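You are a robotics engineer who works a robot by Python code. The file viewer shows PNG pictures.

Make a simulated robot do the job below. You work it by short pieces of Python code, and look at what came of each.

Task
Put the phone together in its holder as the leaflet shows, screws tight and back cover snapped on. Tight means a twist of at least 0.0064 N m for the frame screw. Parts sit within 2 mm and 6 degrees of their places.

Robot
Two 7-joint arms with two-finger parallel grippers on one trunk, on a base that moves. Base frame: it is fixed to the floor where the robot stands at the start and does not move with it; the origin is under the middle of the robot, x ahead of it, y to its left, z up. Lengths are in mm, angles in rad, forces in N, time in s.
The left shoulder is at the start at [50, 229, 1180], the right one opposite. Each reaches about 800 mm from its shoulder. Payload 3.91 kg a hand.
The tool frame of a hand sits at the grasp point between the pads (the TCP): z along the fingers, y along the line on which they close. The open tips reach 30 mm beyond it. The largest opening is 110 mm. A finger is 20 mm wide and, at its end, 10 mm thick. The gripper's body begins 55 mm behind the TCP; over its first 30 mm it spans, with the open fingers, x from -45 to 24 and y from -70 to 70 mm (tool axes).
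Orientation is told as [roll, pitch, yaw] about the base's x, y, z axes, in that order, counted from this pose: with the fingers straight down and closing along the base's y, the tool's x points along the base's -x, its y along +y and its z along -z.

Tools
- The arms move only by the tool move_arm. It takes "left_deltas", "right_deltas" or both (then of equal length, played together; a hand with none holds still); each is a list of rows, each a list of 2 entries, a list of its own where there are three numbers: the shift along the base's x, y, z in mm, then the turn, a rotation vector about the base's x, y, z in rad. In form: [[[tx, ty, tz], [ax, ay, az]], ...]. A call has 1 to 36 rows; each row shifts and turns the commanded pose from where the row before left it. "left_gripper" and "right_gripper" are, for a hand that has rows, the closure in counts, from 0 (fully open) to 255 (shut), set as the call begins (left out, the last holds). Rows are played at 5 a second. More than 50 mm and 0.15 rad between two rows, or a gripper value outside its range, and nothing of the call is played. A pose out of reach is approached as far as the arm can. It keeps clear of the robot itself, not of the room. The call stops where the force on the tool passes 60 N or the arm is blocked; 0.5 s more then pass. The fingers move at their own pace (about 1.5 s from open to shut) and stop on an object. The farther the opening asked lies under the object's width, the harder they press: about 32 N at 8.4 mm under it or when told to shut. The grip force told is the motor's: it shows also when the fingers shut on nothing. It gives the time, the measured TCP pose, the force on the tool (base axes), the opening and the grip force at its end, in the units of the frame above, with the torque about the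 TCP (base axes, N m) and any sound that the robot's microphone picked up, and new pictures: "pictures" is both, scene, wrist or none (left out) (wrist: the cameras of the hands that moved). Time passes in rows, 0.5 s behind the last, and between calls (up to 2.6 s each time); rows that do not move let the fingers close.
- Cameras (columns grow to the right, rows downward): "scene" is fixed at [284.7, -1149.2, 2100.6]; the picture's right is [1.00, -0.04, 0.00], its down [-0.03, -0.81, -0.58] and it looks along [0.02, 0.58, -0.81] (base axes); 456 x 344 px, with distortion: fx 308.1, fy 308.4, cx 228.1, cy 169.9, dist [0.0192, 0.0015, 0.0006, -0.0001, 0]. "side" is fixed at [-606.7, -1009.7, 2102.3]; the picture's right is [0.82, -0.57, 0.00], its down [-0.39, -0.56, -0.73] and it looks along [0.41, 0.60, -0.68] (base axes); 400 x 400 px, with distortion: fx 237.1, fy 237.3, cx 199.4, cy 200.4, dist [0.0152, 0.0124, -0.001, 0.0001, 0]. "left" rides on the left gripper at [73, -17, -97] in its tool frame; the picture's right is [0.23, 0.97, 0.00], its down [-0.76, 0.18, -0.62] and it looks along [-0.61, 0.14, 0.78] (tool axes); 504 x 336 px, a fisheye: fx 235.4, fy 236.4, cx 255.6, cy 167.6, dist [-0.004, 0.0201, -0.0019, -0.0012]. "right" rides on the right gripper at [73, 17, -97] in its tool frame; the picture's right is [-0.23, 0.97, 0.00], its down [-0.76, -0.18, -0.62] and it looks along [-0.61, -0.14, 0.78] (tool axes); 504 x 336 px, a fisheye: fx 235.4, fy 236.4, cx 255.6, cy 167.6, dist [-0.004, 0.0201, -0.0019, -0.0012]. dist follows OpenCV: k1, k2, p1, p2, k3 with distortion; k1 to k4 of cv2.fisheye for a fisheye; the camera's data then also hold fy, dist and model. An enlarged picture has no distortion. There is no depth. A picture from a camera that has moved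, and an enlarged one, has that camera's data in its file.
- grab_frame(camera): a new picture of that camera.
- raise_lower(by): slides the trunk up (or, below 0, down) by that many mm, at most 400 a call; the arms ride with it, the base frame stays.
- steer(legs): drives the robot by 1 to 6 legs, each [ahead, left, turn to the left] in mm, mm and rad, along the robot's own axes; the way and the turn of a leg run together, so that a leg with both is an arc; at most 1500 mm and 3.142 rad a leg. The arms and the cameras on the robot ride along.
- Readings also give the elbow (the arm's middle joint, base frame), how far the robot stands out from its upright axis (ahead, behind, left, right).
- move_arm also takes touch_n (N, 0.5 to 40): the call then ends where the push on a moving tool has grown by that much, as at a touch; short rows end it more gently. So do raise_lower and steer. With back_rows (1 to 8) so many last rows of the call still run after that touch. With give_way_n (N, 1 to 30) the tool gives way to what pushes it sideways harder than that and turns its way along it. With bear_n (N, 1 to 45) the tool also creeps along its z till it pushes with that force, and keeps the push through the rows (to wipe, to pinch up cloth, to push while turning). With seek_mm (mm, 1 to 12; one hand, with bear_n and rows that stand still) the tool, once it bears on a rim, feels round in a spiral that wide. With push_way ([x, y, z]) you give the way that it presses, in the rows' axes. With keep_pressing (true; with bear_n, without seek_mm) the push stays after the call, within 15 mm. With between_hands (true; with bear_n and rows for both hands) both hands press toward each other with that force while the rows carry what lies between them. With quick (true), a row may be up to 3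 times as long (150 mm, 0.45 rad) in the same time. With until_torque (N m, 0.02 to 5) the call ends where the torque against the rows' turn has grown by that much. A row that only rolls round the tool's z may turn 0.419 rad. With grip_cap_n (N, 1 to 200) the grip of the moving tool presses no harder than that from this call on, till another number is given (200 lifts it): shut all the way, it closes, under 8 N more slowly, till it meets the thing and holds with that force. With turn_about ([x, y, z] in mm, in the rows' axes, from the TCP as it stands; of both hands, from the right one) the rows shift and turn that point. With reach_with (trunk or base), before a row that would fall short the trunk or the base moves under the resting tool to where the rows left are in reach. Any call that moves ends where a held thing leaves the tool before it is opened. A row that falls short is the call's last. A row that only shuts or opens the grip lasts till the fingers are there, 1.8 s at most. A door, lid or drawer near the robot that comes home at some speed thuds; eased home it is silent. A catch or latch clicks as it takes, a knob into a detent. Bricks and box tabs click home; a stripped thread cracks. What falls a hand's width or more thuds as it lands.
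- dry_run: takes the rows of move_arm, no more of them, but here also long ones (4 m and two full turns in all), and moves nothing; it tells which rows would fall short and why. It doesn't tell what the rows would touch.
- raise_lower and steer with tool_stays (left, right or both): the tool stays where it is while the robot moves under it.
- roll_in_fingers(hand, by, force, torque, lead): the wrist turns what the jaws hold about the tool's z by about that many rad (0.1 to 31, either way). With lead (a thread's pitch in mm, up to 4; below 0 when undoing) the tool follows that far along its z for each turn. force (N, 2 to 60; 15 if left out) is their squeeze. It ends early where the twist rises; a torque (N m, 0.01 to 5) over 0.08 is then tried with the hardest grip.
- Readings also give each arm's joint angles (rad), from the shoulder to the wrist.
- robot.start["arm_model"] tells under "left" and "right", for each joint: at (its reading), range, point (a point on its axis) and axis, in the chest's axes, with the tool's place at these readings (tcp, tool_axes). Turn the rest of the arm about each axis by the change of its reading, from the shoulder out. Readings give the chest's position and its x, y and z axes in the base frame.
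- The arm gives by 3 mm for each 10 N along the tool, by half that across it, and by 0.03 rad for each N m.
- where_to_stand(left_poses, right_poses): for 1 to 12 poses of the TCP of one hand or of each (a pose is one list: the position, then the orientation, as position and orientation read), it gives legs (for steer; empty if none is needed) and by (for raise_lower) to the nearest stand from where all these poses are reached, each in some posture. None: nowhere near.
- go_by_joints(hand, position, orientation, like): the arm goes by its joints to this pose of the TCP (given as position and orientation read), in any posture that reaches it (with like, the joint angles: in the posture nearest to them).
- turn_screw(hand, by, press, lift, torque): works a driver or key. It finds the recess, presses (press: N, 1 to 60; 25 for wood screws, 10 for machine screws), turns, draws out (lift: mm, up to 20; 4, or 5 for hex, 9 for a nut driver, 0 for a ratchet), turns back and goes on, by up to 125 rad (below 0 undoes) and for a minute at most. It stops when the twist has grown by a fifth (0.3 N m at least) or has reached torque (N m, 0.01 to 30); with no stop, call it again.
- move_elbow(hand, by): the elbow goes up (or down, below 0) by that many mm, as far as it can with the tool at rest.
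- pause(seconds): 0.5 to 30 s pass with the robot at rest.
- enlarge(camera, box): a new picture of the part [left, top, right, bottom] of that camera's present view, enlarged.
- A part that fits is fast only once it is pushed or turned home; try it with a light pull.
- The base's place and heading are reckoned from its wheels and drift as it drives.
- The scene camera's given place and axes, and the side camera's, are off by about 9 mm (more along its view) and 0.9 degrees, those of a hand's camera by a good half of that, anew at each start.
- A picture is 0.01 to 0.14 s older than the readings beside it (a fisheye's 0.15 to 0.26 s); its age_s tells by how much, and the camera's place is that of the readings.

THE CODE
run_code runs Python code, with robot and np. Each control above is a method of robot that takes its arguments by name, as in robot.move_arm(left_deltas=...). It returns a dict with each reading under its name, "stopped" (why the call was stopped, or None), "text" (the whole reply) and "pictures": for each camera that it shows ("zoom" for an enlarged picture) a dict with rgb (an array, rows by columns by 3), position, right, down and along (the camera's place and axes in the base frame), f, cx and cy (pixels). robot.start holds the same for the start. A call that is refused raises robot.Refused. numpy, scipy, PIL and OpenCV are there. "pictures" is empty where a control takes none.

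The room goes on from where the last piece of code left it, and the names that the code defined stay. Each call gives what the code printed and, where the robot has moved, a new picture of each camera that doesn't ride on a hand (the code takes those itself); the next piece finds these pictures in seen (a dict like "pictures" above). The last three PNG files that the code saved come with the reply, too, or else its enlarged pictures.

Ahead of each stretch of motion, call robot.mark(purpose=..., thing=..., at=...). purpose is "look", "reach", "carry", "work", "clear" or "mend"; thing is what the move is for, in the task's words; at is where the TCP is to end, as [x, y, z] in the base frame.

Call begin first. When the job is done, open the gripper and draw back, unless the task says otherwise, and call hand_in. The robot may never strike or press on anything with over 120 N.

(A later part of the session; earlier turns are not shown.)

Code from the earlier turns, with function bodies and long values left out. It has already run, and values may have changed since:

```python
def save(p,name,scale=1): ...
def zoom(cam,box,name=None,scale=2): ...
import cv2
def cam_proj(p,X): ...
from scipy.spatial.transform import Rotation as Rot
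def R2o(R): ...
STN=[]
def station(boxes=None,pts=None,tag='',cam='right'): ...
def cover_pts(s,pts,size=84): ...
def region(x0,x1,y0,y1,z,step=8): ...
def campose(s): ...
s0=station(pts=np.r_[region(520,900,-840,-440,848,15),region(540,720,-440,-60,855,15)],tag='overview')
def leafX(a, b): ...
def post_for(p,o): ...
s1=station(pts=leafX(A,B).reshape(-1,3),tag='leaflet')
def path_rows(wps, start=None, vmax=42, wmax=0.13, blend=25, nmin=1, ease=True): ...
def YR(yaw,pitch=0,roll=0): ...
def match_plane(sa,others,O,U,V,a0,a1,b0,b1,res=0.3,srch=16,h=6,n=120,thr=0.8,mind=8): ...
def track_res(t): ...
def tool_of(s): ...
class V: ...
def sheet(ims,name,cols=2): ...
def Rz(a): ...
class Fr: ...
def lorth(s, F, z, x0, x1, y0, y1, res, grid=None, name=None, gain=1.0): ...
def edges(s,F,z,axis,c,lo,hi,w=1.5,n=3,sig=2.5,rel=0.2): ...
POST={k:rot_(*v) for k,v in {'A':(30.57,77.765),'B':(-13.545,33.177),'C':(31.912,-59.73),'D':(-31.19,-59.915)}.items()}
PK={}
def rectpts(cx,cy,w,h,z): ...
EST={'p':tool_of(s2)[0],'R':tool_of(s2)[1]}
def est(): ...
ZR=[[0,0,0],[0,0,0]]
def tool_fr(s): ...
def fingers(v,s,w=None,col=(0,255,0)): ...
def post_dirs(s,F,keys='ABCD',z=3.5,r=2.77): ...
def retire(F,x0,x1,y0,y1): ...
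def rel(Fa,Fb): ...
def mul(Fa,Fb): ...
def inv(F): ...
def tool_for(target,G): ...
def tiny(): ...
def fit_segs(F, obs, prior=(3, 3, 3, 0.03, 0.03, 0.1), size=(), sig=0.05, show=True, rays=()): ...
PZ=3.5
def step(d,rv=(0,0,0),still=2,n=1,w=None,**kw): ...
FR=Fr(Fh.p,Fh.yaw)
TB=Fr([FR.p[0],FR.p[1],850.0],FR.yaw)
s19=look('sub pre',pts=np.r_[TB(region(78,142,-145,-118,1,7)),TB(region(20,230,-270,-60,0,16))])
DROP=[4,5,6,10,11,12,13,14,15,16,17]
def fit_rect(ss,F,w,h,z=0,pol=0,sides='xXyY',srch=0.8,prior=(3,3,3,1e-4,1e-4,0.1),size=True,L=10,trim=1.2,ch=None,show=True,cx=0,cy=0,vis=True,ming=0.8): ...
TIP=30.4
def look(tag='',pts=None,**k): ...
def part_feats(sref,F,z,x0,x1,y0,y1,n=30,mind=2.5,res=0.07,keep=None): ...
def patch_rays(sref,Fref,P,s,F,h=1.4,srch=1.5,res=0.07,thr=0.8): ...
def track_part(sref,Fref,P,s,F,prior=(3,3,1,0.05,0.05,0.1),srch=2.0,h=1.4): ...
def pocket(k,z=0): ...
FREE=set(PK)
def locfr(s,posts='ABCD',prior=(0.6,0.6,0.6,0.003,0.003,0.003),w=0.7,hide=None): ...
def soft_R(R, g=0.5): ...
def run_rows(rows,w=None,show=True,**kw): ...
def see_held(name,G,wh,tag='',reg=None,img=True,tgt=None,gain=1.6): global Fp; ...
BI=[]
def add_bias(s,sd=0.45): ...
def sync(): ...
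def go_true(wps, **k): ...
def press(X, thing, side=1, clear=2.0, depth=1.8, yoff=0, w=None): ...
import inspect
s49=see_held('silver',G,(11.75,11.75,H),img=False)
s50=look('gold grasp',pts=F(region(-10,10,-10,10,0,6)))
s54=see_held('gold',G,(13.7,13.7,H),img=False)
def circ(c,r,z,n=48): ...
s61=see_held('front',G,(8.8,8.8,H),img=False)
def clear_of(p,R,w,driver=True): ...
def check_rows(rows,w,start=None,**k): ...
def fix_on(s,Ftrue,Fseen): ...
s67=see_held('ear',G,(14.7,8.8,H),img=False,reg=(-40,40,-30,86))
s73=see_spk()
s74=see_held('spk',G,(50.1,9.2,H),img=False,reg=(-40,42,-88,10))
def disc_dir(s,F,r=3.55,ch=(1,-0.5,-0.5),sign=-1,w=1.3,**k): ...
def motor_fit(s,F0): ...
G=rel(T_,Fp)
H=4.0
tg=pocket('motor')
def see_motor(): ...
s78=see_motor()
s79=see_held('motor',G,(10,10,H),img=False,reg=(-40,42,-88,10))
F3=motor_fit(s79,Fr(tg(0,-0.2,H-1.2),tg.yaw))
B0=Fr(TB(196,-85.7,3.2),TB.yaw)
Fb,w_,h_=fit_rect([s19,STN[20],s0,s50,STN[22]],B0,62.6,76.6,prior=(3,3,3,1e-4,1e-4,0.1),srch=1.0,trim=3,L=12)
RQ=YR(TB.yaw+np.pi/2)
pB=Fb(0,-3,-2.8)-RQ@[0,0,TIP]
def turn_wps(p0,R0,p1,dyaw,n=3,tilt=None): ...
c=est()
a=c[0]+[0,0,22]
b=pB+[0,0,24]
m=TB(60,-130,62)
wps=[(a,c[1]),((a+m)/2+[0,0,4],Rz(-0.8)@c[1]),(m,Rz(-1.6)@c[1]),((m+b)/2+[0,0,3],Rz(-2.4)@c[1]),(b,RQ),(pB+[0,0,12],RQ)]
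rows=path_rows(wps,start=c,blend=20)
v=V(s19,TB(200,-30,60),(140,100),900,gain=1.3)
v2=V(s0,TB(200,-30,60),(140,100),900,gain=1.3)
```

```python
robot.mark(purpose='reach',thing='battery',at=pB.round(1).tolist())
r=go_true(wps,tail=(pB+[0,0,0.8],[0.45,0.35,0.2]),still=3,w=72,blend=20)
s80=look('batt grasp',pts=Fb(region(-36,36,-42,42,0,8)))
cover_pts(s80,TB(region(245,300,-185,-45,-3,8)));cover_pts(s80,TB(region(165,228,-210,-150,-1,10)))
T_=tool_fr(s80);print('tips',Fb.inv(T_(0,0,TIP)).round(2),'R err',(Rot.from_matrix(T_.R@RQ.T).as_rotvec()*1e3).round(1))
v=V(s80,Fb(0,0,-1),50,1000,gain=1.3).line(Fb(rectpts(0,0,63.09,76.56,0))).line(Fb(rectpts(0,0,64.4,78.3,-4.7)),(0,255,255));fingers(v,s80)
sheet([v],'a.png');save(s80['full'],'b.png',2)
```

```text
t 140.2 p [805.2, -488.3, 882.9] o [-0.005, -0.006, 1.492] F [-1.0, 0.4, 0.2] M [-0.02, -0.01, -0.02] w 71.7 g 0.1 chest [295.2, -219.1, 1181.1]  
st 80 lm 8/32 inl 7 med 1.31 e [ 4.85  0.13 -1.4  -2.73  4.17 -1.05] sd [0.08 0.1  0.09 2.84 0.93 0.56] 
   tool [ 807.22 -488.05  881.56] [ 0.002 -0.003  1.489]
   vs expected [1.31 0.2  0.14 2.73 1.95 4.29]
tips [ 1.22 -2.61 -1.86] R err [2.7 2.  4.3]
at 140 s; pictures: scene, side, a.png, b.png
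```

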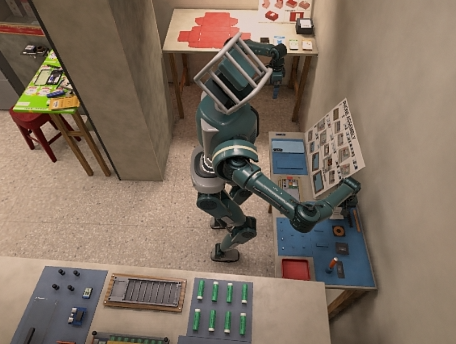

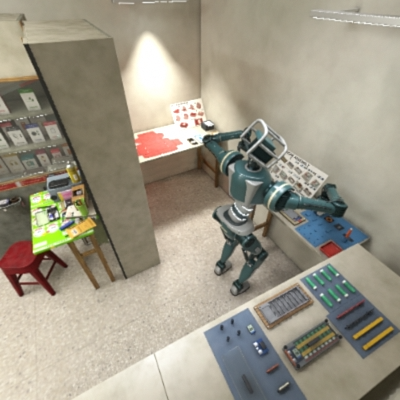

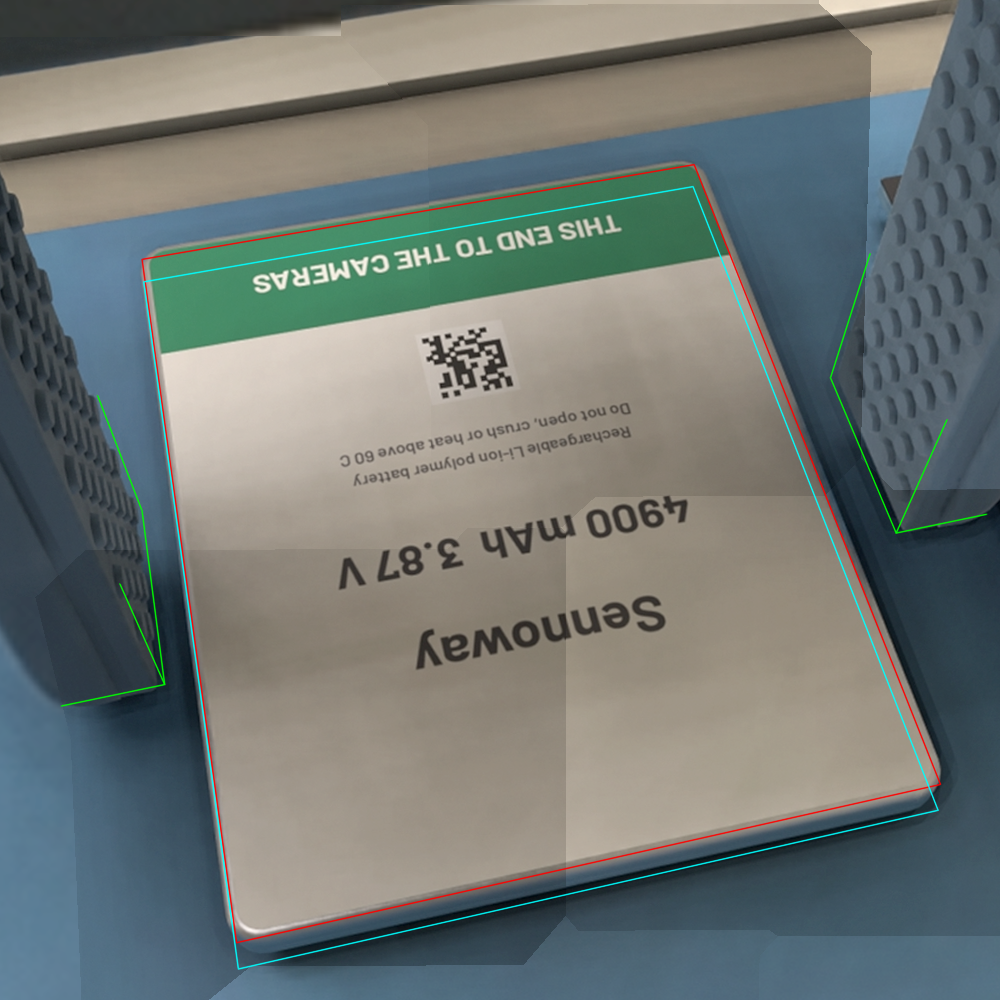

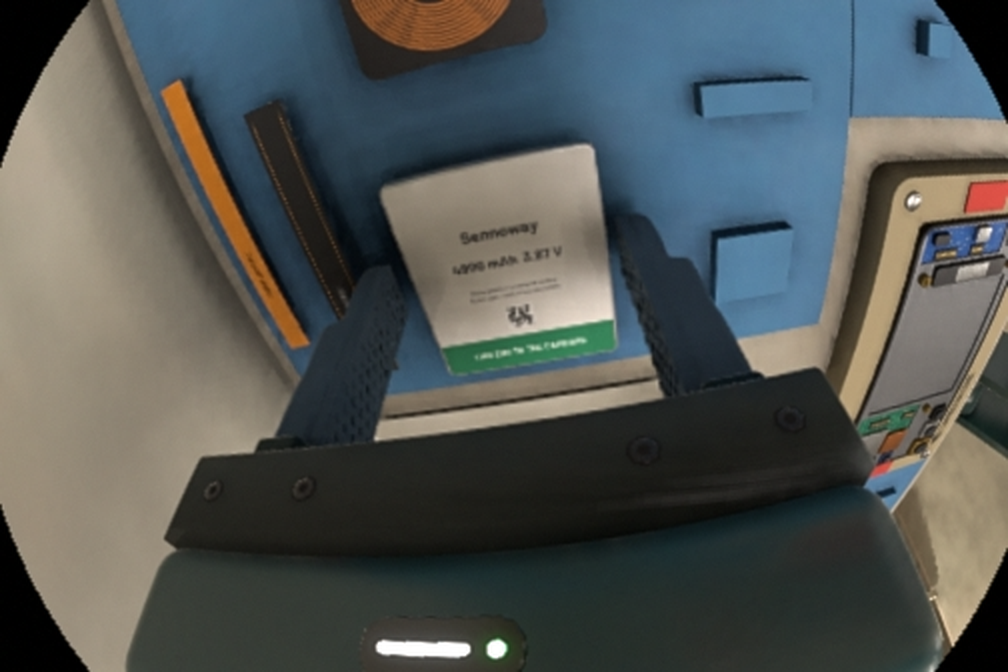

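```python
Fb=Fr(TB(195.98,-85.4,3.25),TB.yaw)
P=part_feats(s80,Fb,0,-25,25,-22,36,n=30,mind=4);print(len(P))
for s in (s19,STN[20],s0,s50,STN[22]):
    F2=track_part(s80,Fb,P,s,Fb,prior=(3,3,1e-3,1e-4,1e-4,0.1),srch=1.5,h=2.5);print(s['id'],rel(Fb,F2))
for nm,ax,c,lo,hi in(('x-',0,-31.6,-30,-10),('x-',0,-31.6,10,22),('x- green',0,-31.6,26,34),('x+',0,31.6,-30,-10),('x+',0,31.6,10,22),('x+ green',0,31.6,26,34),('y-',1,-38.6,-25,-5),('y-',1,-38.6,5,25),('y+',1,38.6,-25,-5),('y+',1,38.6,5,25),('band',1,24.5,-25,-5),('band',1,24.5,5,25)):
    print(nm,edges(s80,Fb,0,ax,c,lo,hi,1.6,n=4))
sheet([V(s80,TB(270,-115,-3),(50,70),700,gain=1.5),V(s80,TB(320,-110,20),(110,154),700,gain=1.3)],'a.png')
```

```text
30
  n 0 18 med res 0.012 out 0 sd [0.01 0.01 0.  ] [0.1 0.1 0.6] dsize []
19 Fr([-0.23 -0.24 -0.  ], yaw 0.0038, up [ 0. -0.])
  n 0 18 med res 0.011 out 0 sd [0.01 0.01 0.  ] [0.1 0.1 0.6] dsize []
20 Fr([-0.26 -0.24 -0.  ], yaw 0.0031, up [-0. -0.])
  n 0 29 med res 0.010 out 0 sd [0.01 0.01 0.  ] [0.1 0.1 0.4] dsize []
0 Fr([-0.25 -0.28  0.  ], yaw 0.0029, up [-0. -0.])
  n 0 10 med res 0.009 out 0 sd [0.02 0.01 0.  ] [0.1 0.1 1. ] dsize []
50 Fr([-0.33 -0.2  -0.  ], yaw 0.0043, up [ 0. -0.])
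  n 0 23 med res 0.026 out 3 sd [0.01 0.01 0.  ] [0.1 0.1 0.6] dsize []
22 Fr([-0.06 -0.34 -0.  ], yaw -0.0049, up [-0. -0.])
x- [(-31.99, 8.4), (-31.77, 6.3), (-31.51, -3.7), (-31.27, 2.5)]
x- [(-31.84, 4.6), (-31.58, 2.9), (-31.21, 3.1), (-30.93, 7.1)]
x- green [(-31.78, 5.2), (-31.15, 2.5), (-30.85, -9.8)]
x+ [(31.3, -3.7), (32.06, -11.3)]
x+ [(31.4, -5.1), (32.13, -7.0)]
x+ green [(31.41, 5.9), (31.74, -1.5), (32.16, -4.4)]
y- [(-40.03, 7.1), (-38.96, 1.8), (-38.25, 4.8), (-37.9, 4.0)]
y- [(-40.13, 7.0), (-39.15, 3.7), (-38.0, 4.5)]
y+ [(38.33, 4.2), (38.89, -3.8)]
y+ [(38.25, 3.8), (38.8, -3.4)]
band [(24.3, -13.9)]
band [(24.19, -11.2)]
at 140 s; pictures: a.png
```

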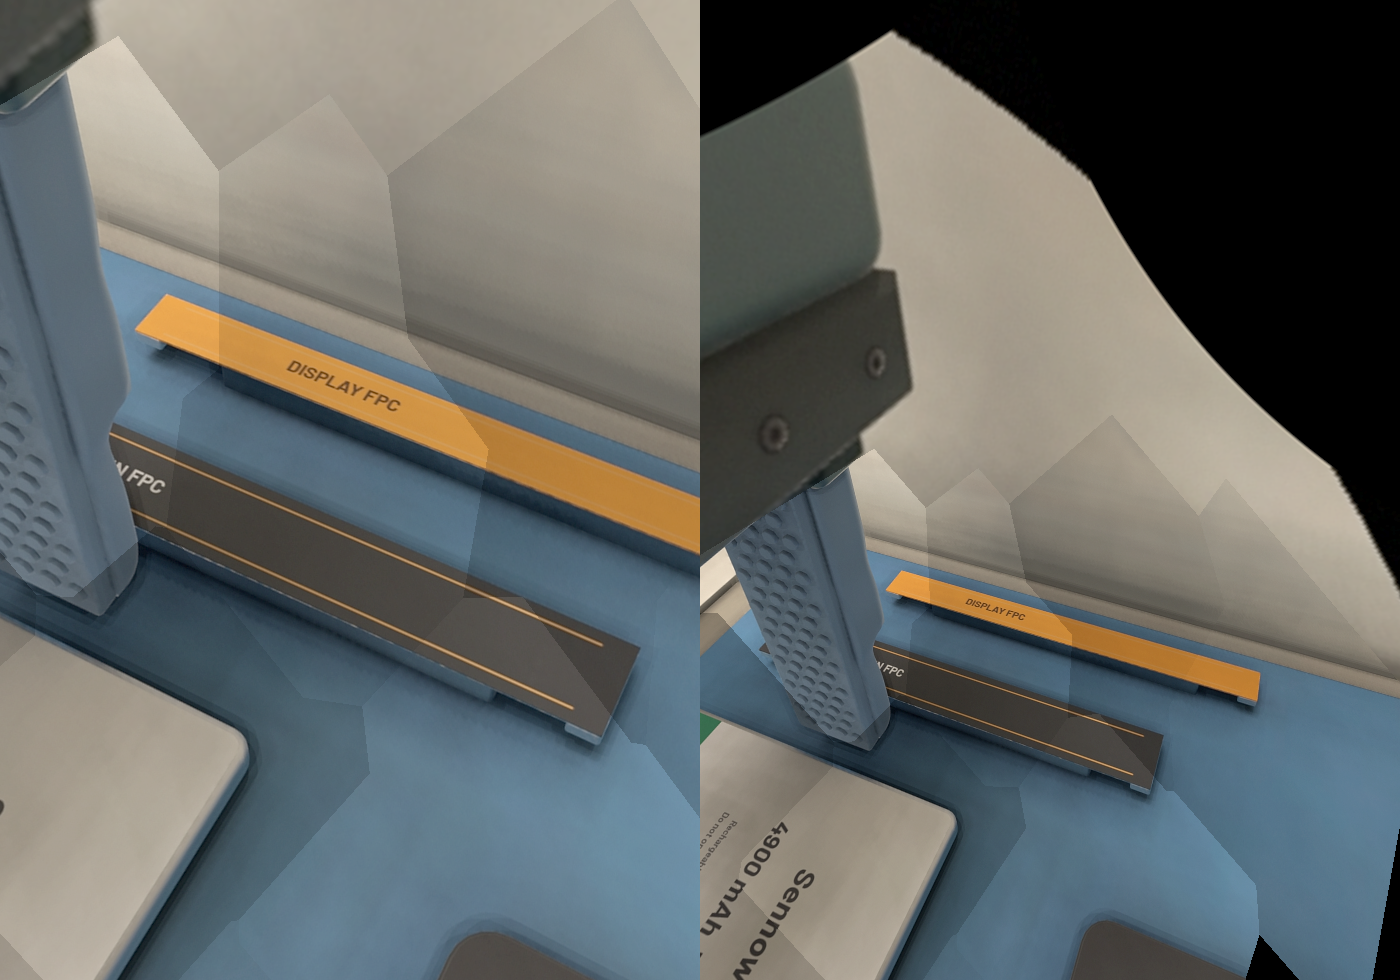

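```python
Fseen=Fr(Fb(0.17,0.15,0),Fb.yaw-0.003);Fb=Fr(Fb(-0.07,-0.1,0),Fb.yaw);fix_on(s80,Fb,Fseen);DROP.add(80) if isinstance(DROP,set) else DROP.append(80)
add_bias(s80);P=part_feats(s80,Fb,0,-25,25,-22,36,n=30,mind=4)
from scipy.ndimage import gaussian_filter as gf
def wall_img(s,X,y0=-420,y1=-20,z0=0,z1=110,res=0.8):
    Y,Z=np.meshgrid(np.arange(y1,y0,-res),np.arange(z1,z0,-res));Pw=TB(np.stack([np.full_like(Y,X),Y,Z],-1))
    uv=cam_proj(s['full'],((Pw.reshape(-1,3)-campose(s)[0])@campose(s)[1])@s['R'].T+s['C']).reshape(*Y.shape,2).astype(np.float32)
    im=cv2.remap(s['full']['rgb'],uv[...,0],uv[...,1],cv2.INTER_LINEAR);m=(uv[...,0]>4)&(uv[...,0]<500)&(uv[...,1]>4)&(uv[...,1]<332)&(np.hypot(uv[...,0]-255.6,uv[...,1]-167.6)<255)
    return im,m
ims=[]
for i in(80,19,24,0,62,68,50,22):
    im,m=wall_img(STN[i],325);g=im.astype(float).mean(2);h=np.clip(128+(gf(g,1.2)-gf(g,14))*25,0,255)*m
    o=np.repeat(h[...,None],3,2).astype(np.uint8);cv2.putText(o,str(i),(4,14),0,0.5,(255,255,0),1);ims.append(o)
sheet(ims,'a.png',2)
```

```text
at 140 s; pictures: a.png
```

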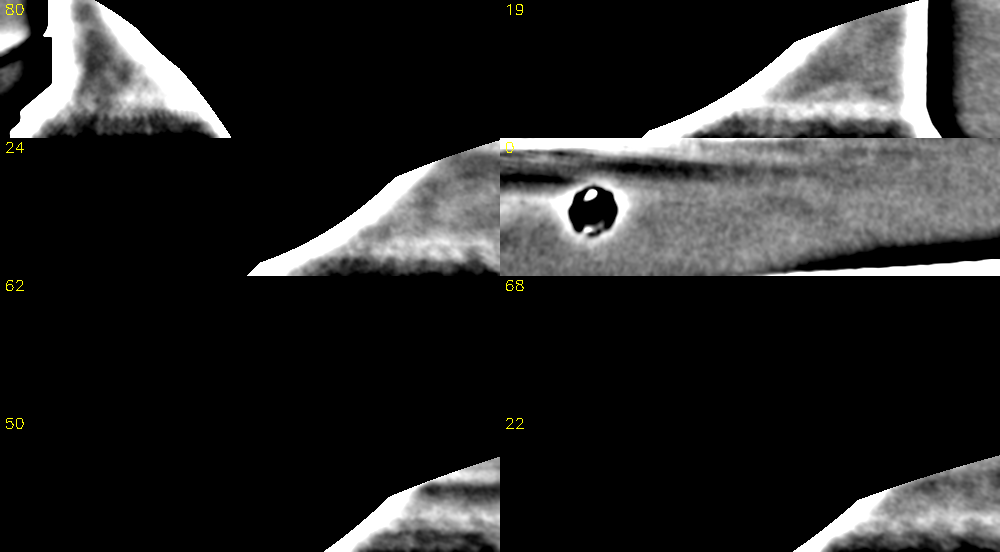

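```python
print('tips',Fb.inv(tool_fr(s80)(0,0,TIP)).round(2));retire(Fb,-34,34,-41,41)
r=run_rows([[[-0.9,0,0],[0,0,0]],ZR,ZR],w=62.0)
s81=station(tag='batt gripped',pts=Fb(region(-34,34,-41,41,0,8)));DROP.add(81) if isinstance(DROP,set) else DROP.append(81)
C,R=campose(s80);s81['Cb']=C+[-0.9,0,0];s81['Rb']=R.copy();T_=tool_fr(s81)
Fp=track_part(s80,Fb,P,s81,Fb,prior=(3,3,2,0.03,0.03,0.1),srch=1.8,h=2.5);G=rel(T_,Fp);print(rel(Fb,Fp),G.p,Rot.from_matrix(G.R).as_euler('xyz'))
print(edges(s81,Fp,-4.7,1,-39.15,-25,25,1.6));H=4.8
tg=pocket('batt');pT,RT=tool_for(Fr(tg(0,0,H+2.5),tg.yaw),G);print(R2o(RT),clear_of(pT,RT,65))
sync();c=est();RT=soft_R(RT);wps=[(c[0]+[0,0,22],c[1]),(TB(95,-85,58),c[1]),(pT+[0,0,16],RT),(pT+[0,0,9],RT)]
rows=path_rows(wps,start=c,blend=25);check_rows(rows,65);print(robot.dry_run(right_deltas=rows)['text']);tiny()
```

```text
tips [ 1.06 -2.81 -2.39]
t 141.2 p [804.2, -489.3, 881.8] o [-0.003, -0.007, 1.483] F [-0.1, 0.3, 0.0] M [0.01, -0.03, 0.01] w 63.4 g 6.5 chest [295.3, -219.0, 1181.1]  
  n 0 30 med res 0.008 out 0 sd [0.01 0.04 0.08] [1.  1.1 0.3] dsize []
Fr([ 0.02 -0.33  0.19], yaw 0.0087, up [0.005 0.005]) [-2.566  0.13  27.83 ] [ 3.135 -0.003 -1.572]
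[(-38.8, 8.3), (-37.77, 2.6)]
[-0.003 -0.007  1.484] [269.969 283.492  68.143 260.072  10.743]
clear: driver, its stand, leaflet, wall, lowest z [170.4 193.9   8.8  64.5   9. ] at [1 0 1 0 0] of 7
every row is in reach
at 141 s; pictures: scene, side, t.png
```

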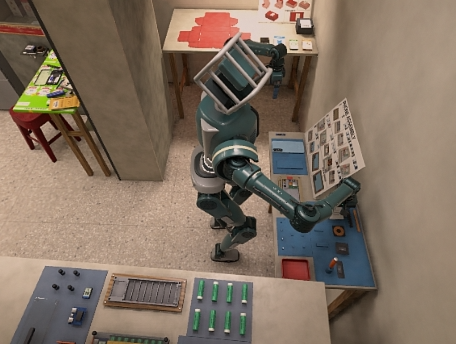

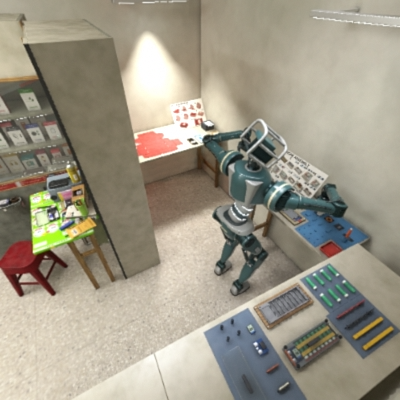

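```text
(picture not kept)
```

```python
EST['R']=mul(Fb,inv(G)).R;pT,RT=tool_for(Fr(tg(0,0,H+3.0),tg.yaw),G);RT=soft_R(RT)
c=est();wps=[(c[0]+[0,0,22],c[1]),(TB(95,-88,58),c[1]),(pT+[0,0,16],RT),(pT+[0,0,9],RT)]
robot.mark(purpose='carry',thing='battery',at=(pT-[0,0,3]).round(1).tolist())
r=go_true(wps,tail=(pT,[0.4,0.3,0.2,0.1]),still=3,blend=25)
def see_batt():
    global G,Fp
    s=look('batt',pts=np.r_[FR(region(-40,40,-88,86,2,9))]);locfr(s,hide=lambda g:True);T_=tool_fr(s)
    Fp=track_part(s80,Fb,P,s,mul(T_,G),prior=(1,1,1,0.02,0.02,0.05),srch=1.5,h=2.5);G=rel(T_,Fp)
    print('PART',rel(tg,Fp),'bottom',tg.inv(Fp(0,0,-H)).round(2),'G',G.p.round(2),'tips',tg.inv(T_(0,0,TIP)).round(2))
    v=V(s,tg(0,-8,1),58,1100,gain=1.4).line(FR(rectpts(*PK['batt'],0)),(0,255,0)).line(Fp(rectpts(0,0,64.4,78.3,-H)),(0,255,255)).line(Fp(rectpts(0,0,62.3,76.3,0)))
    for k in 'BCD': v.line(FR(circ(POST[k],2.77,3.5)))
    sheet([v],'b.png');return s
s82=see_batt();add_bias(s82)
```

```text
t 144.2 p [619.7, -399.0, 892.9] o [-0.001, -0.007, 1.485] F [-0.8, -0.4, -0.4] M [-0.01, 0.02, -0.01] w 63.4 g 5.8 chest [293.6, -219.2, 1178.9]  
st 82 lm 6/14 inl 5 med 1.42 e [0.97 0.5  0.49 0.2  3.54 1.94] sd [0.09 0.1  0.26 1.62 1.41 0.64] 
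   tool [ 618.39 -399.26  892.07] [ 0.001 -0.005  1.484]
   vs expected [ 1.41 -0.36 -0.09 -1.23  4.25  0.92]
  n 0 2 med res 0.005 out 0 sd [0.08 0.05 0.22] [2.9 2.9 1.2] dsize []
  frame fix Fr([-0.41 -0.09  0.69], yaw 0.0029, up [-0.003 -0.   ])
  n 0 30 med res 0.004 out 0 sd [0.01 0.04 0.08] [1.  1.1 0.3] dsize []
PART Fr([ 1.69 -0.18  7.02], yaw -0.0016, up [0.007 0.001]) bottom [ 1.66 -0.18  2.22] G [-2.58  0.15 27.83] tips [ 1.82 -2.74  4.43]
at 144 s; pictures: scene, side, b.png
```

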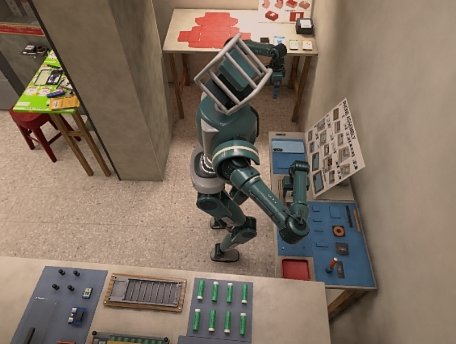

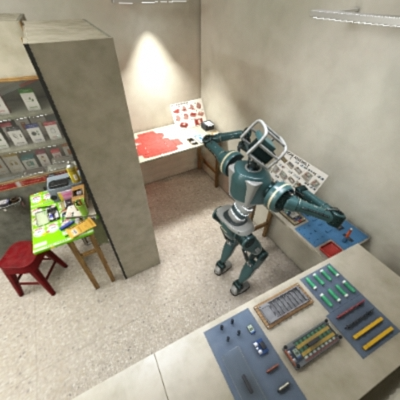

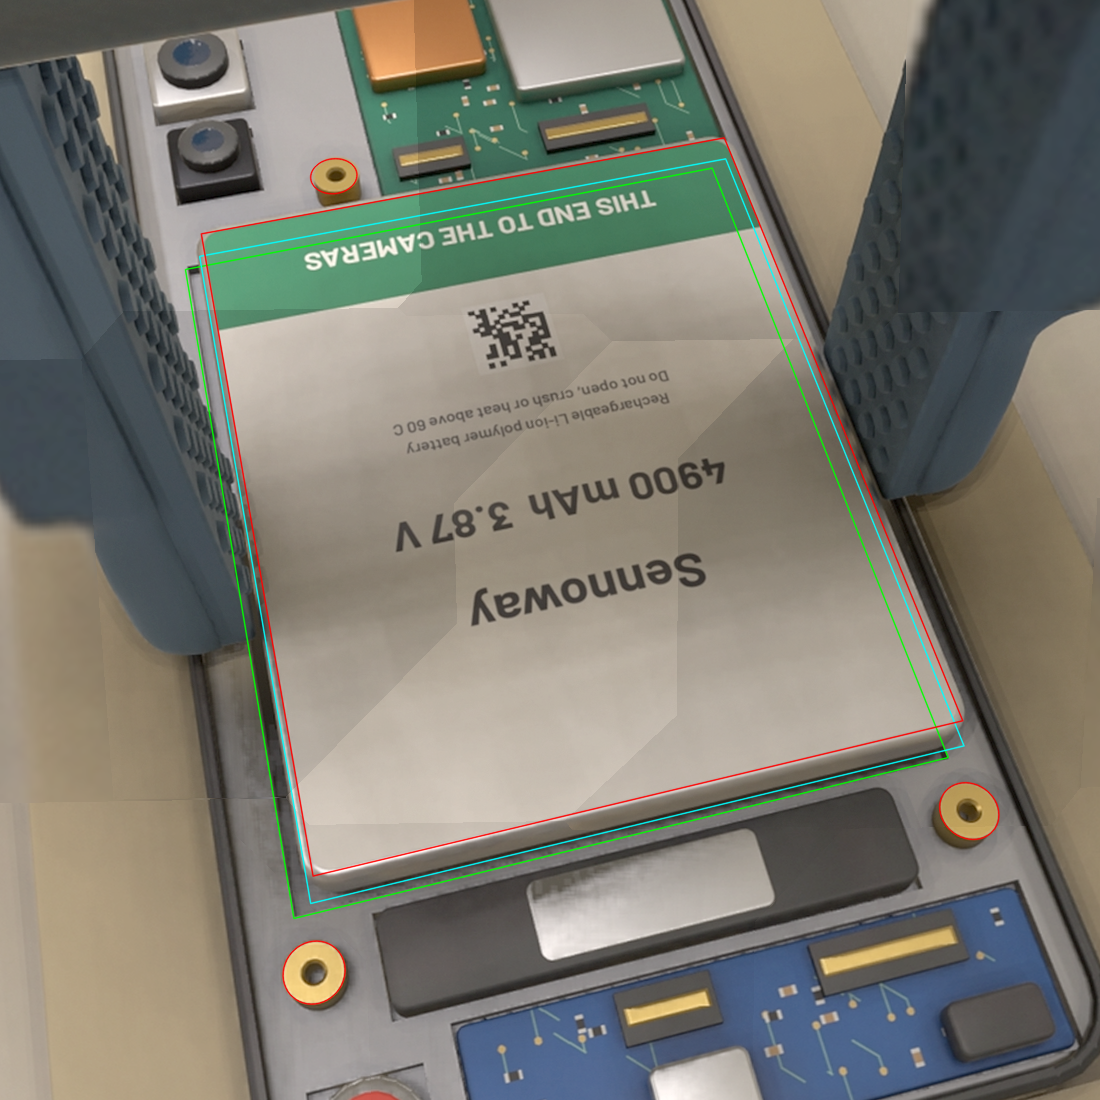

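```python
def match_fr(sa,others,z,x0,x1,y0,y1,**k): return match_plane(sa,others,FR(0,0,z),-FR.R[:,1],FR.R[:,0],-y1,-y0,x0,x1,**k)
PM=[]
for sa,oth,box in((s74,[s79,s78,s67,s73],(-20,34,-81,-66)),(s67,[s54,STN[35],s61,s49],(-8,35,29,48))):
    n_=match_fr(sa,oth,-0.3,*box,res=0.07,srch=1.0,h=1.3,n=60,mind=2.2,thr=0.8)
    out=[]
    for t in n_:
        C=[campose(STN[i])[0] for i in t]
        if max(np.linalg.norm(a-b) for a in C for b in C)<40: continue
        X,e=track_res(t);out.append((FR.inv(X),e,t))
    print(len(n_),len(out))
    for X,e,t in sorted(out,key=lambda o:o[0][2]): print(X.round(2),round(e,2),list(t))
    PM.append(out)
```

```text
14 12
[  6.72 -75.12  -0.67] 0.05 [74, 79, 78]
[ 13.63 -73.7   -0.67] 0.04 [74, 79, 78, 67, 73]
[  7.44 -71.81  -0.64] 0.04 [74, 79, 78, 67, 73]
[ 12.72 -78.2   -0.64] 0.04 [74, 79, 78, 67, 73]
[ 10.69 -70.49  -0.64] 0.03 [74, 79, 78, 67, 73]
[ 15.73 -72.85  -0.63] 0.05 [74, 79, 78, 67, 73]
[ 14.54 -76.11  -0.61] 0.05 [74, 79, 78, 67, 73]
[ 20.46 -74.97  -0.59] 0.06 [74, 79, 78, 67, 73]
[ 28.46 -71.66  -0.53] 0.12 [74, 79, 78, 67, 73]
[  2.33 -69.87   0.07] 0.17 [74, 79, 78, 67, 73]
[ 26.14 -69.95   0.16] 0.16 [74, 79, 78, 67, 73]
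[ -4.73 -68.9    0.19] 0.13 [74, 79, 78, 67, 73]
18 18
[19.05 31.86 -0.45] 0.17 [67, 54, 35, 49]
[24.36 32.07 -0.44] 0.16 [67, 54, 35, 61, 49]
[ 2.08 40.15 -0.43] 0.0 [67, 49]
[ 8.68 44.01 -0.43] 0.2 [67, 54, 35, 49]
[31.45 33.12 -0.4 ] 0.16 [67, 54, 35, 61, 49]
[ 3.5  42.66 -0.39] 0.18 [67, 54, 35, 49]
[ 5.18 44.41 -0.39] 0.2 [67, 54, 35, 49]
[ 5.04 36.7  -0.37] 0.17 [67, 54, 35, 49]
[ 7.42 39.5  -0.36] 0.18 [67, 54, 35, 49]
[31.86 38.09 -0.34] 0.16 [67, 54, 35, 61, 49]
[10.6  34.83 -0.34] 0.18 [67, 54, 35, 49]
[ 4.91 39.92 -0.34] 0.17 [67, 54, 35, 49]
[-4.12 45.07 -0.28] 0.13 [67, 35, 61]
[ 1.84 32.5  -0.2 ] 0.12 [67, 35, 49]
[-0.61 32.68 -0.18] 0.18 [67, 35, 49]
[26.14 35.6   0.38] 0.14 [67, 54, 35, 61, 49]
[ 2.44 35.68  0.6 ] 0.25 [67, 54, 35, 49]
[14.06 36.46  0.8 ] 0.18 [67, 35]
at 144 s; pictures: none, as the robot has not moved
```

```python
MODEL={'sub':(s74,FR,np.array([X for X,e,t in PM[0] if X[2]<-0.4]),1.3),'main':(s67,FR,np.array([X for X,e,t in PM[1] if X[2]<-0.1]),1.3)}
Px=part_feats(s74,FR,-0.62,-20,34,-80,-66.5,n=24,mind=2.2,keep=lambda p:not(-6<p[0]<5.5) and not(p[0]>11 and -72.5<p[1] and p[0]<28) and not(p[0]>21 and p[1]<-73))
MODEL['sub2']=(s74,FR,Px,1.3)
def locph(s,posts='ABCD',prior=(1.5,1.5,1.5,0.003,0.003,0.004),keys=None,show=True):
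    Fs=FR
    for srch in(1.8,0.5):
        rays=[];cnt_={}
        for k,(sr,Fr_,Pk,h_) in MODEL.items():
            if keys is not None and k not in keys: continue
            D=mul(Fs,inv(FR));rr=patch_rays(sr,Fr_,Pk,s,mul(D,Fr_),h=h_,srch=srch,thr=0.82);cnt_[k]=len(rr)
            rays+=[(s,FR.inv(Fr_(p)),d) for _,p,d in rr]
        pd=post_dirs(s,Fs,posts,PZ);rays+=[(s,np.r_[POST[k],PZ],d) for k,d in pd.items()]*2
        if len(rays)<2: print('no model');return
        # the prior holds the camera's attitude, the shift is free
        Fs,_=fit_segs(Fs,[],prior,rays=rays,sig=0.04,show=show and srch<1)
    D=mul(FR,inv(Fs));C,R=campose(s);s['Cb']=D(C);s['Rb']=D.R@R
    if show: print('  ',cnt_,list(pd),'frame fix',rel(FR,Fs))
    if s is STN[-1]: EST['p'],EST['R']=tool_of(s)
locph(s82)
def see_batt(s=None):
    global G,Fp
    if s is None:
        s=look('batt',pts=np.r_[FR(region(-40,40,-88,86,2,9))]);locph(s)
    T_=tool_fr(s)
    Fp=track_part(s80,Fb,P,s,mul(T_,G),prior=(1,1,1,0.02,0.02,0.05),srch=1.5,h=2.5);G=rel(T_,Fp)
    print('PART',rel(tg,Fp),'bottom',tg.inv(Fp(0,0,-H)).round(2),'G',G.p.round(2),'tips',tg.inv(T_(0,0,TIP)).round(2))
    v=V(s,tg(0,-8,1),58,1100,gain=1.4).line(FR(rectpts(*PK['batt'],0)),(0,255,0)).line(Fp(rectpts(0,0,64.4,78.3,-H)),(0,255,255)).line(Fp(rectpts(0,0,62.3,76.3,0)))
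    for k in 'BCD': v.line(FR(circ(POST[k],2.77,3.5)))
    sheet([v],'b.png');return s
see_batt(s82);BI.pop();add_bias(s82)
cx,cy,w,h=PK['batt'];print(cx-w/2,edges(s82,FR,0,0,cx-w/2,-50,-30,1),edges(s82,FR,0,0,cx-w/2,15,25,1));tiny()
```

```text
n 0 37 med res 0.009 out 0 sd [0.01 0.01 0.04] [0.6 1.3 0.2] dsize []
   {'sub': 9, 'main': 11, 'sub2': 11} ['B', 'C', 'D'] frame fix Fr([ 0.14  0.06 -0.04], yaw -0.0019, up [0.005 0.001])
  n 0 30 med res 0.004 out 0 sd [0.01 0.04 0.08] [1.  1.1 0.3] dsize []
PART Fr([ 1.55 -0.24  7.05], yaw 0.0003, up [0.003 0.   ]) bottom [ 1.54 -0.24  2.25] G [-2.58  0.15 27.83] tips [ 1.7  -2.81  4.46]
-32.67656233546557 [(-32.63, -4.8), (-32.23, 1.1)] [(-32.63, -11.9), (-32.37, 6.8)]
at 144 s; pictures: b.png, t.png
```

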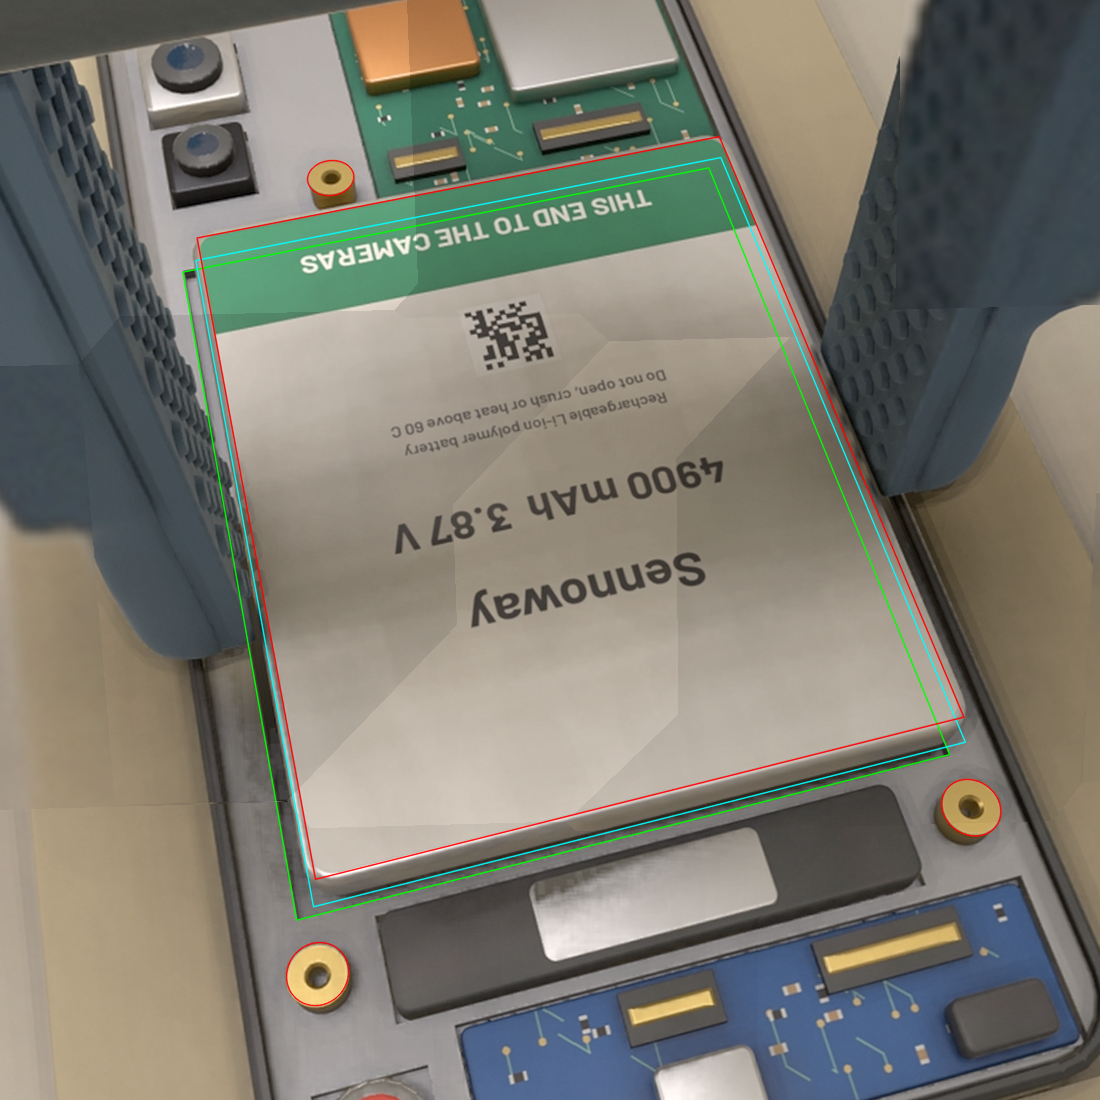

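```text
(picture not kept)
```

```python
r=step([-1.5,0.3,-2.0],still=3)
s83=see_batt();add_bias(s83)
```

```text
t 145.1 p [617.0, -398.6, 891.0] o [-0.003, -0.007, 1.485] F [0.1, 0.0, -0.4] M [0.0, 0.0, 0.01] w 63.4 g 6.0 chest [293.6, -219.2, 1178.9]  
st 83 lm 5/13 inl 4 med 0.75 e [ 2.1   0.03  0.02 -1.84  2.73  2.52] sd [0.1  0.11 0.36 1.69 2.77 0.79] 
   tool [ 617.41 -399.16  890.59] [-0.001 -0.005  1.484]
   vs expected [ 0.33 -0.2   1.17 -1.07  0.3  -0.03]
  n 0 40 med res 0.009 out 0 sd [0.01 0.01 0.03] [0.6 1.1 0.2] dsize []
   {'sub': 9, 'main': 14, 'sub2': 11} ['B', 'C', 'D'] frame fix Fr([-0.1   0.02  0.22], yaw -0.0006, up [-0.003  0.002])
  n 0 30 med res 0.005 out 0 sd [0.01 0.04 0.07] [0.9 1.1 0.3] dsize []
PART Fr([ 0.52 -0.26  5.89], yaw 0.0005, up [ 0.005 -0.   ]) bottom [ 0.49 -0.26  1.09] G [-2.62  0.13 27.91] tips [ 0.64 -2.86  3.38]
at 145 s; pictures: scene, side, b.png
```

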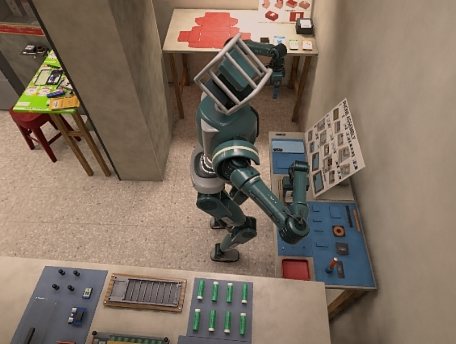

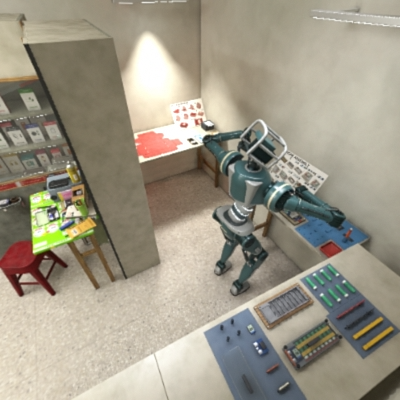

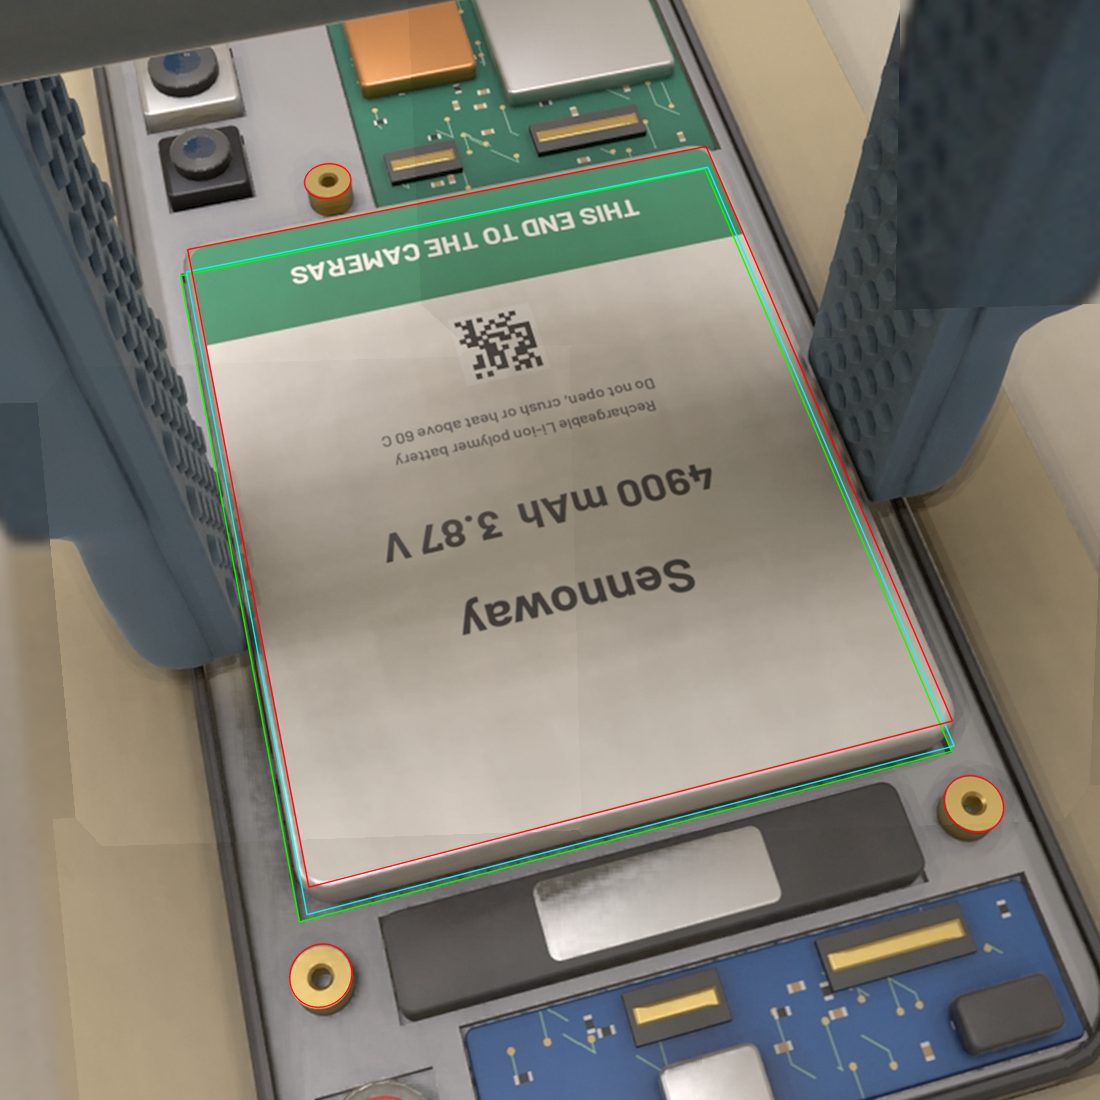

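```python
r=step([-0.55,0.15,-1.4],still=3)
s84=see_batt();add_bias(s84)
```

```text
t 146.0 p [616.0, -399.2, 889.9] o [-0.003, -0.007, 1.485] F [-0.6, 0.3, -1.0] M [0.01, -0.02, 0.0] w 63.4 g 5.0 chest [293.6, -219.2, 1178.9]  
st 84 lm 5/13 inl 4 med 0.63 e [ 1.6  -0.6  -0.33 -1.68  2.92  1.01] sd [0.1  0.1  0.36 1.66 2.73 0.78] 
   tool [ 616.36 -399.1   889.31] [-0.001 -0.004  1.484]
   vs expected [-0.69  0.01  0.38 -2.66 -2.65 -0.61]
  n 0 39 med res 0.008 out 0 sd [0.01 0.01 0.04] [0.6 1.3 0.2] dsize []
   {'sub': 9, 'main': 15, 'sub2': 11} ['C', 'D'] frame fix Fr([-0.09  0.01  0.13], yaw -0.0008, up [-0.003  0.003])
  n 0 30 med res 0.008 out 0 sd [0.01 0.05 0.08] [1.  1.1 0.3] dsize []
PART Fr([-0.55 -0.32  4.77], yaw -0.0001, up [0.003 0.001]) bottom [-0.56 -0.32 -0.03] G [-2.6   0.14 27.84] tips [-0.42 -2.9   2.19]
at 146 s; pictures: scene, side, b.png
```

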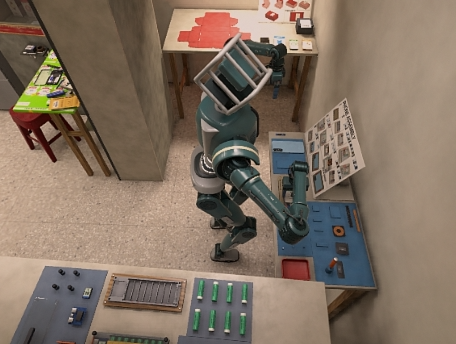

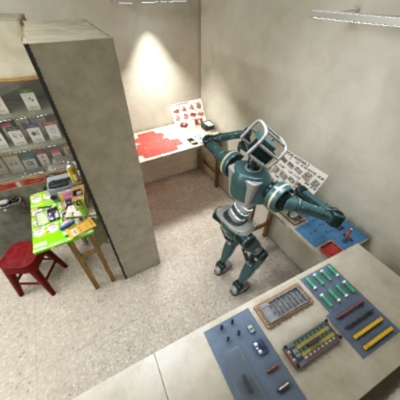

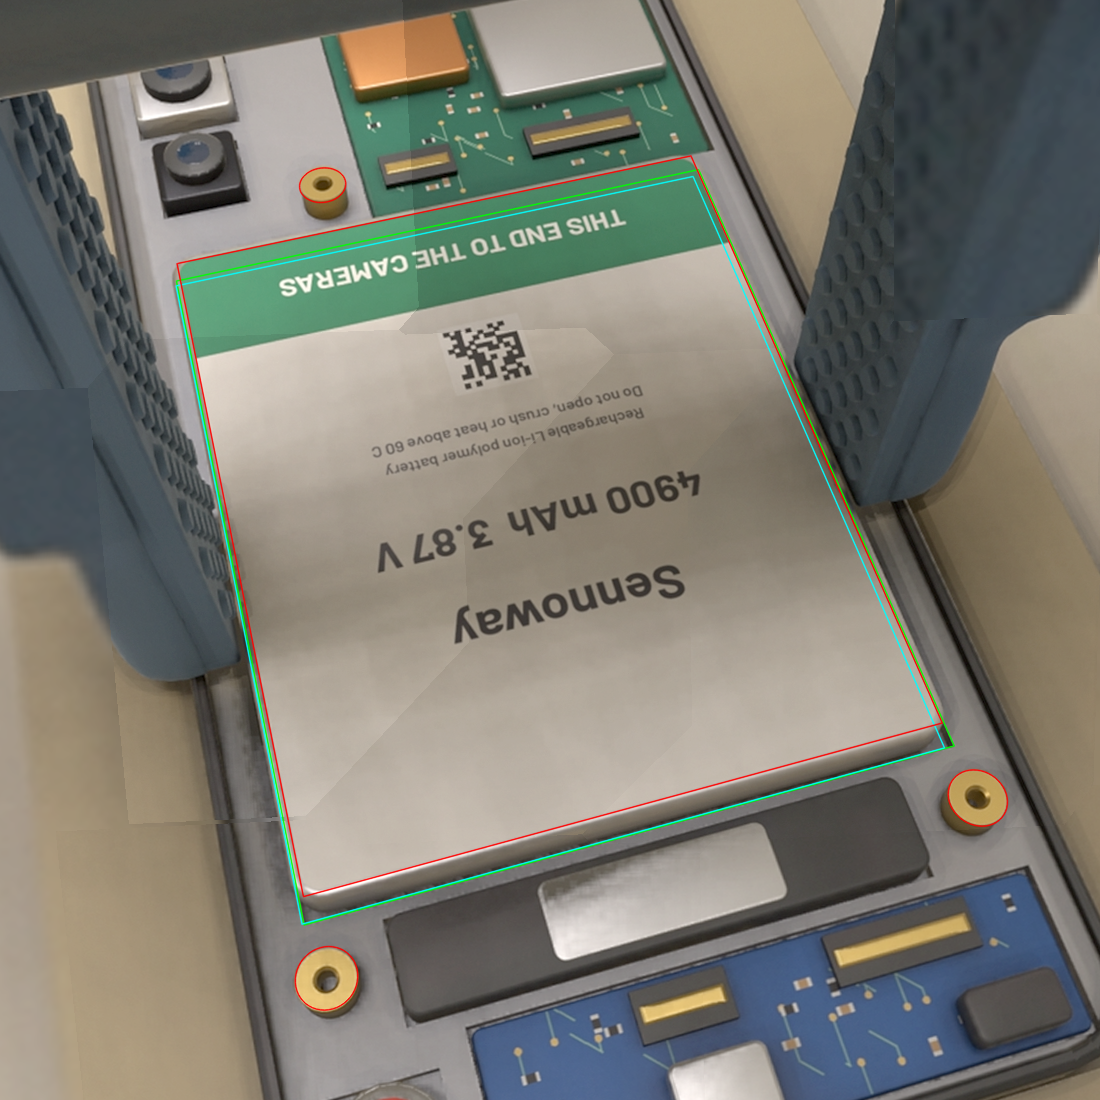

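```python
robot.mark(purpose='clear',thing='battery',at=EST['p'].round(1).tolist())
r=run_rows([ZR]*2,w=70)
s85=look('batt released',pts=np.r_[FR(region(-40,40,-88,86,2,9))]);locph(s85)
Fq=track_part(s80,Fb,P,s85,Fr(tg(-0.3,-0.2,H-1.2),tg.yaw),prior=(1,1,1,0.03,0.03,0.05),srch=1.5,h=2.5);print(rel(tg,Fq))
v=V(s85,tg(0,-8,1),58,1100,gain=1.4).line(FR(rectpts(*PK['batt'],0)),(0,255,0));sheet([v],'b.png')
```

```text
t 146.8 p [616.0, -399.2, 889.9] o [-0.003, -0.007, 1.485] F [-0.6, 0.3, 0.5] M [-0.02, 0.0, 0.0] w 70.0 g 0.1 chest [293.5, -219.2, 1178.9]  
st 85 lm 5/13 inl 4 med 0.59 e [ 1.62 -0.62 -0.4  -1.57  2.91  1.08] sd [0.1  0.1  0.36 1.66 2.73 0.77] 
   tool [ 616.38 -399.13  889.24] [-0.001 -0.004  1.484]
   vs expected [-0.18  0.09  0.11 -2.81 -2.84 -0.86]
  n 0 39 med res 0.009 out 0 sd [0.01 0.01 0.04] [0.6 1.3 0.2] dsize []
   {'sub': 9, 'main': 15, 'sub2': 11} ['C', 'D'] frame fix Fr([-0.06  0.01  0.06], yaw -0.0008, up [-0.004  0.003])
  n 0 30 med res 0.008 out 0 sd [0.01 0.05 0.08] [1.  1.1 0.3] dsize []
Fr([-0.41 -0.34  4.18], yaw -0.0010, up [0.017 0.001])
at 147 s; pictures: scene, side, b.png
```

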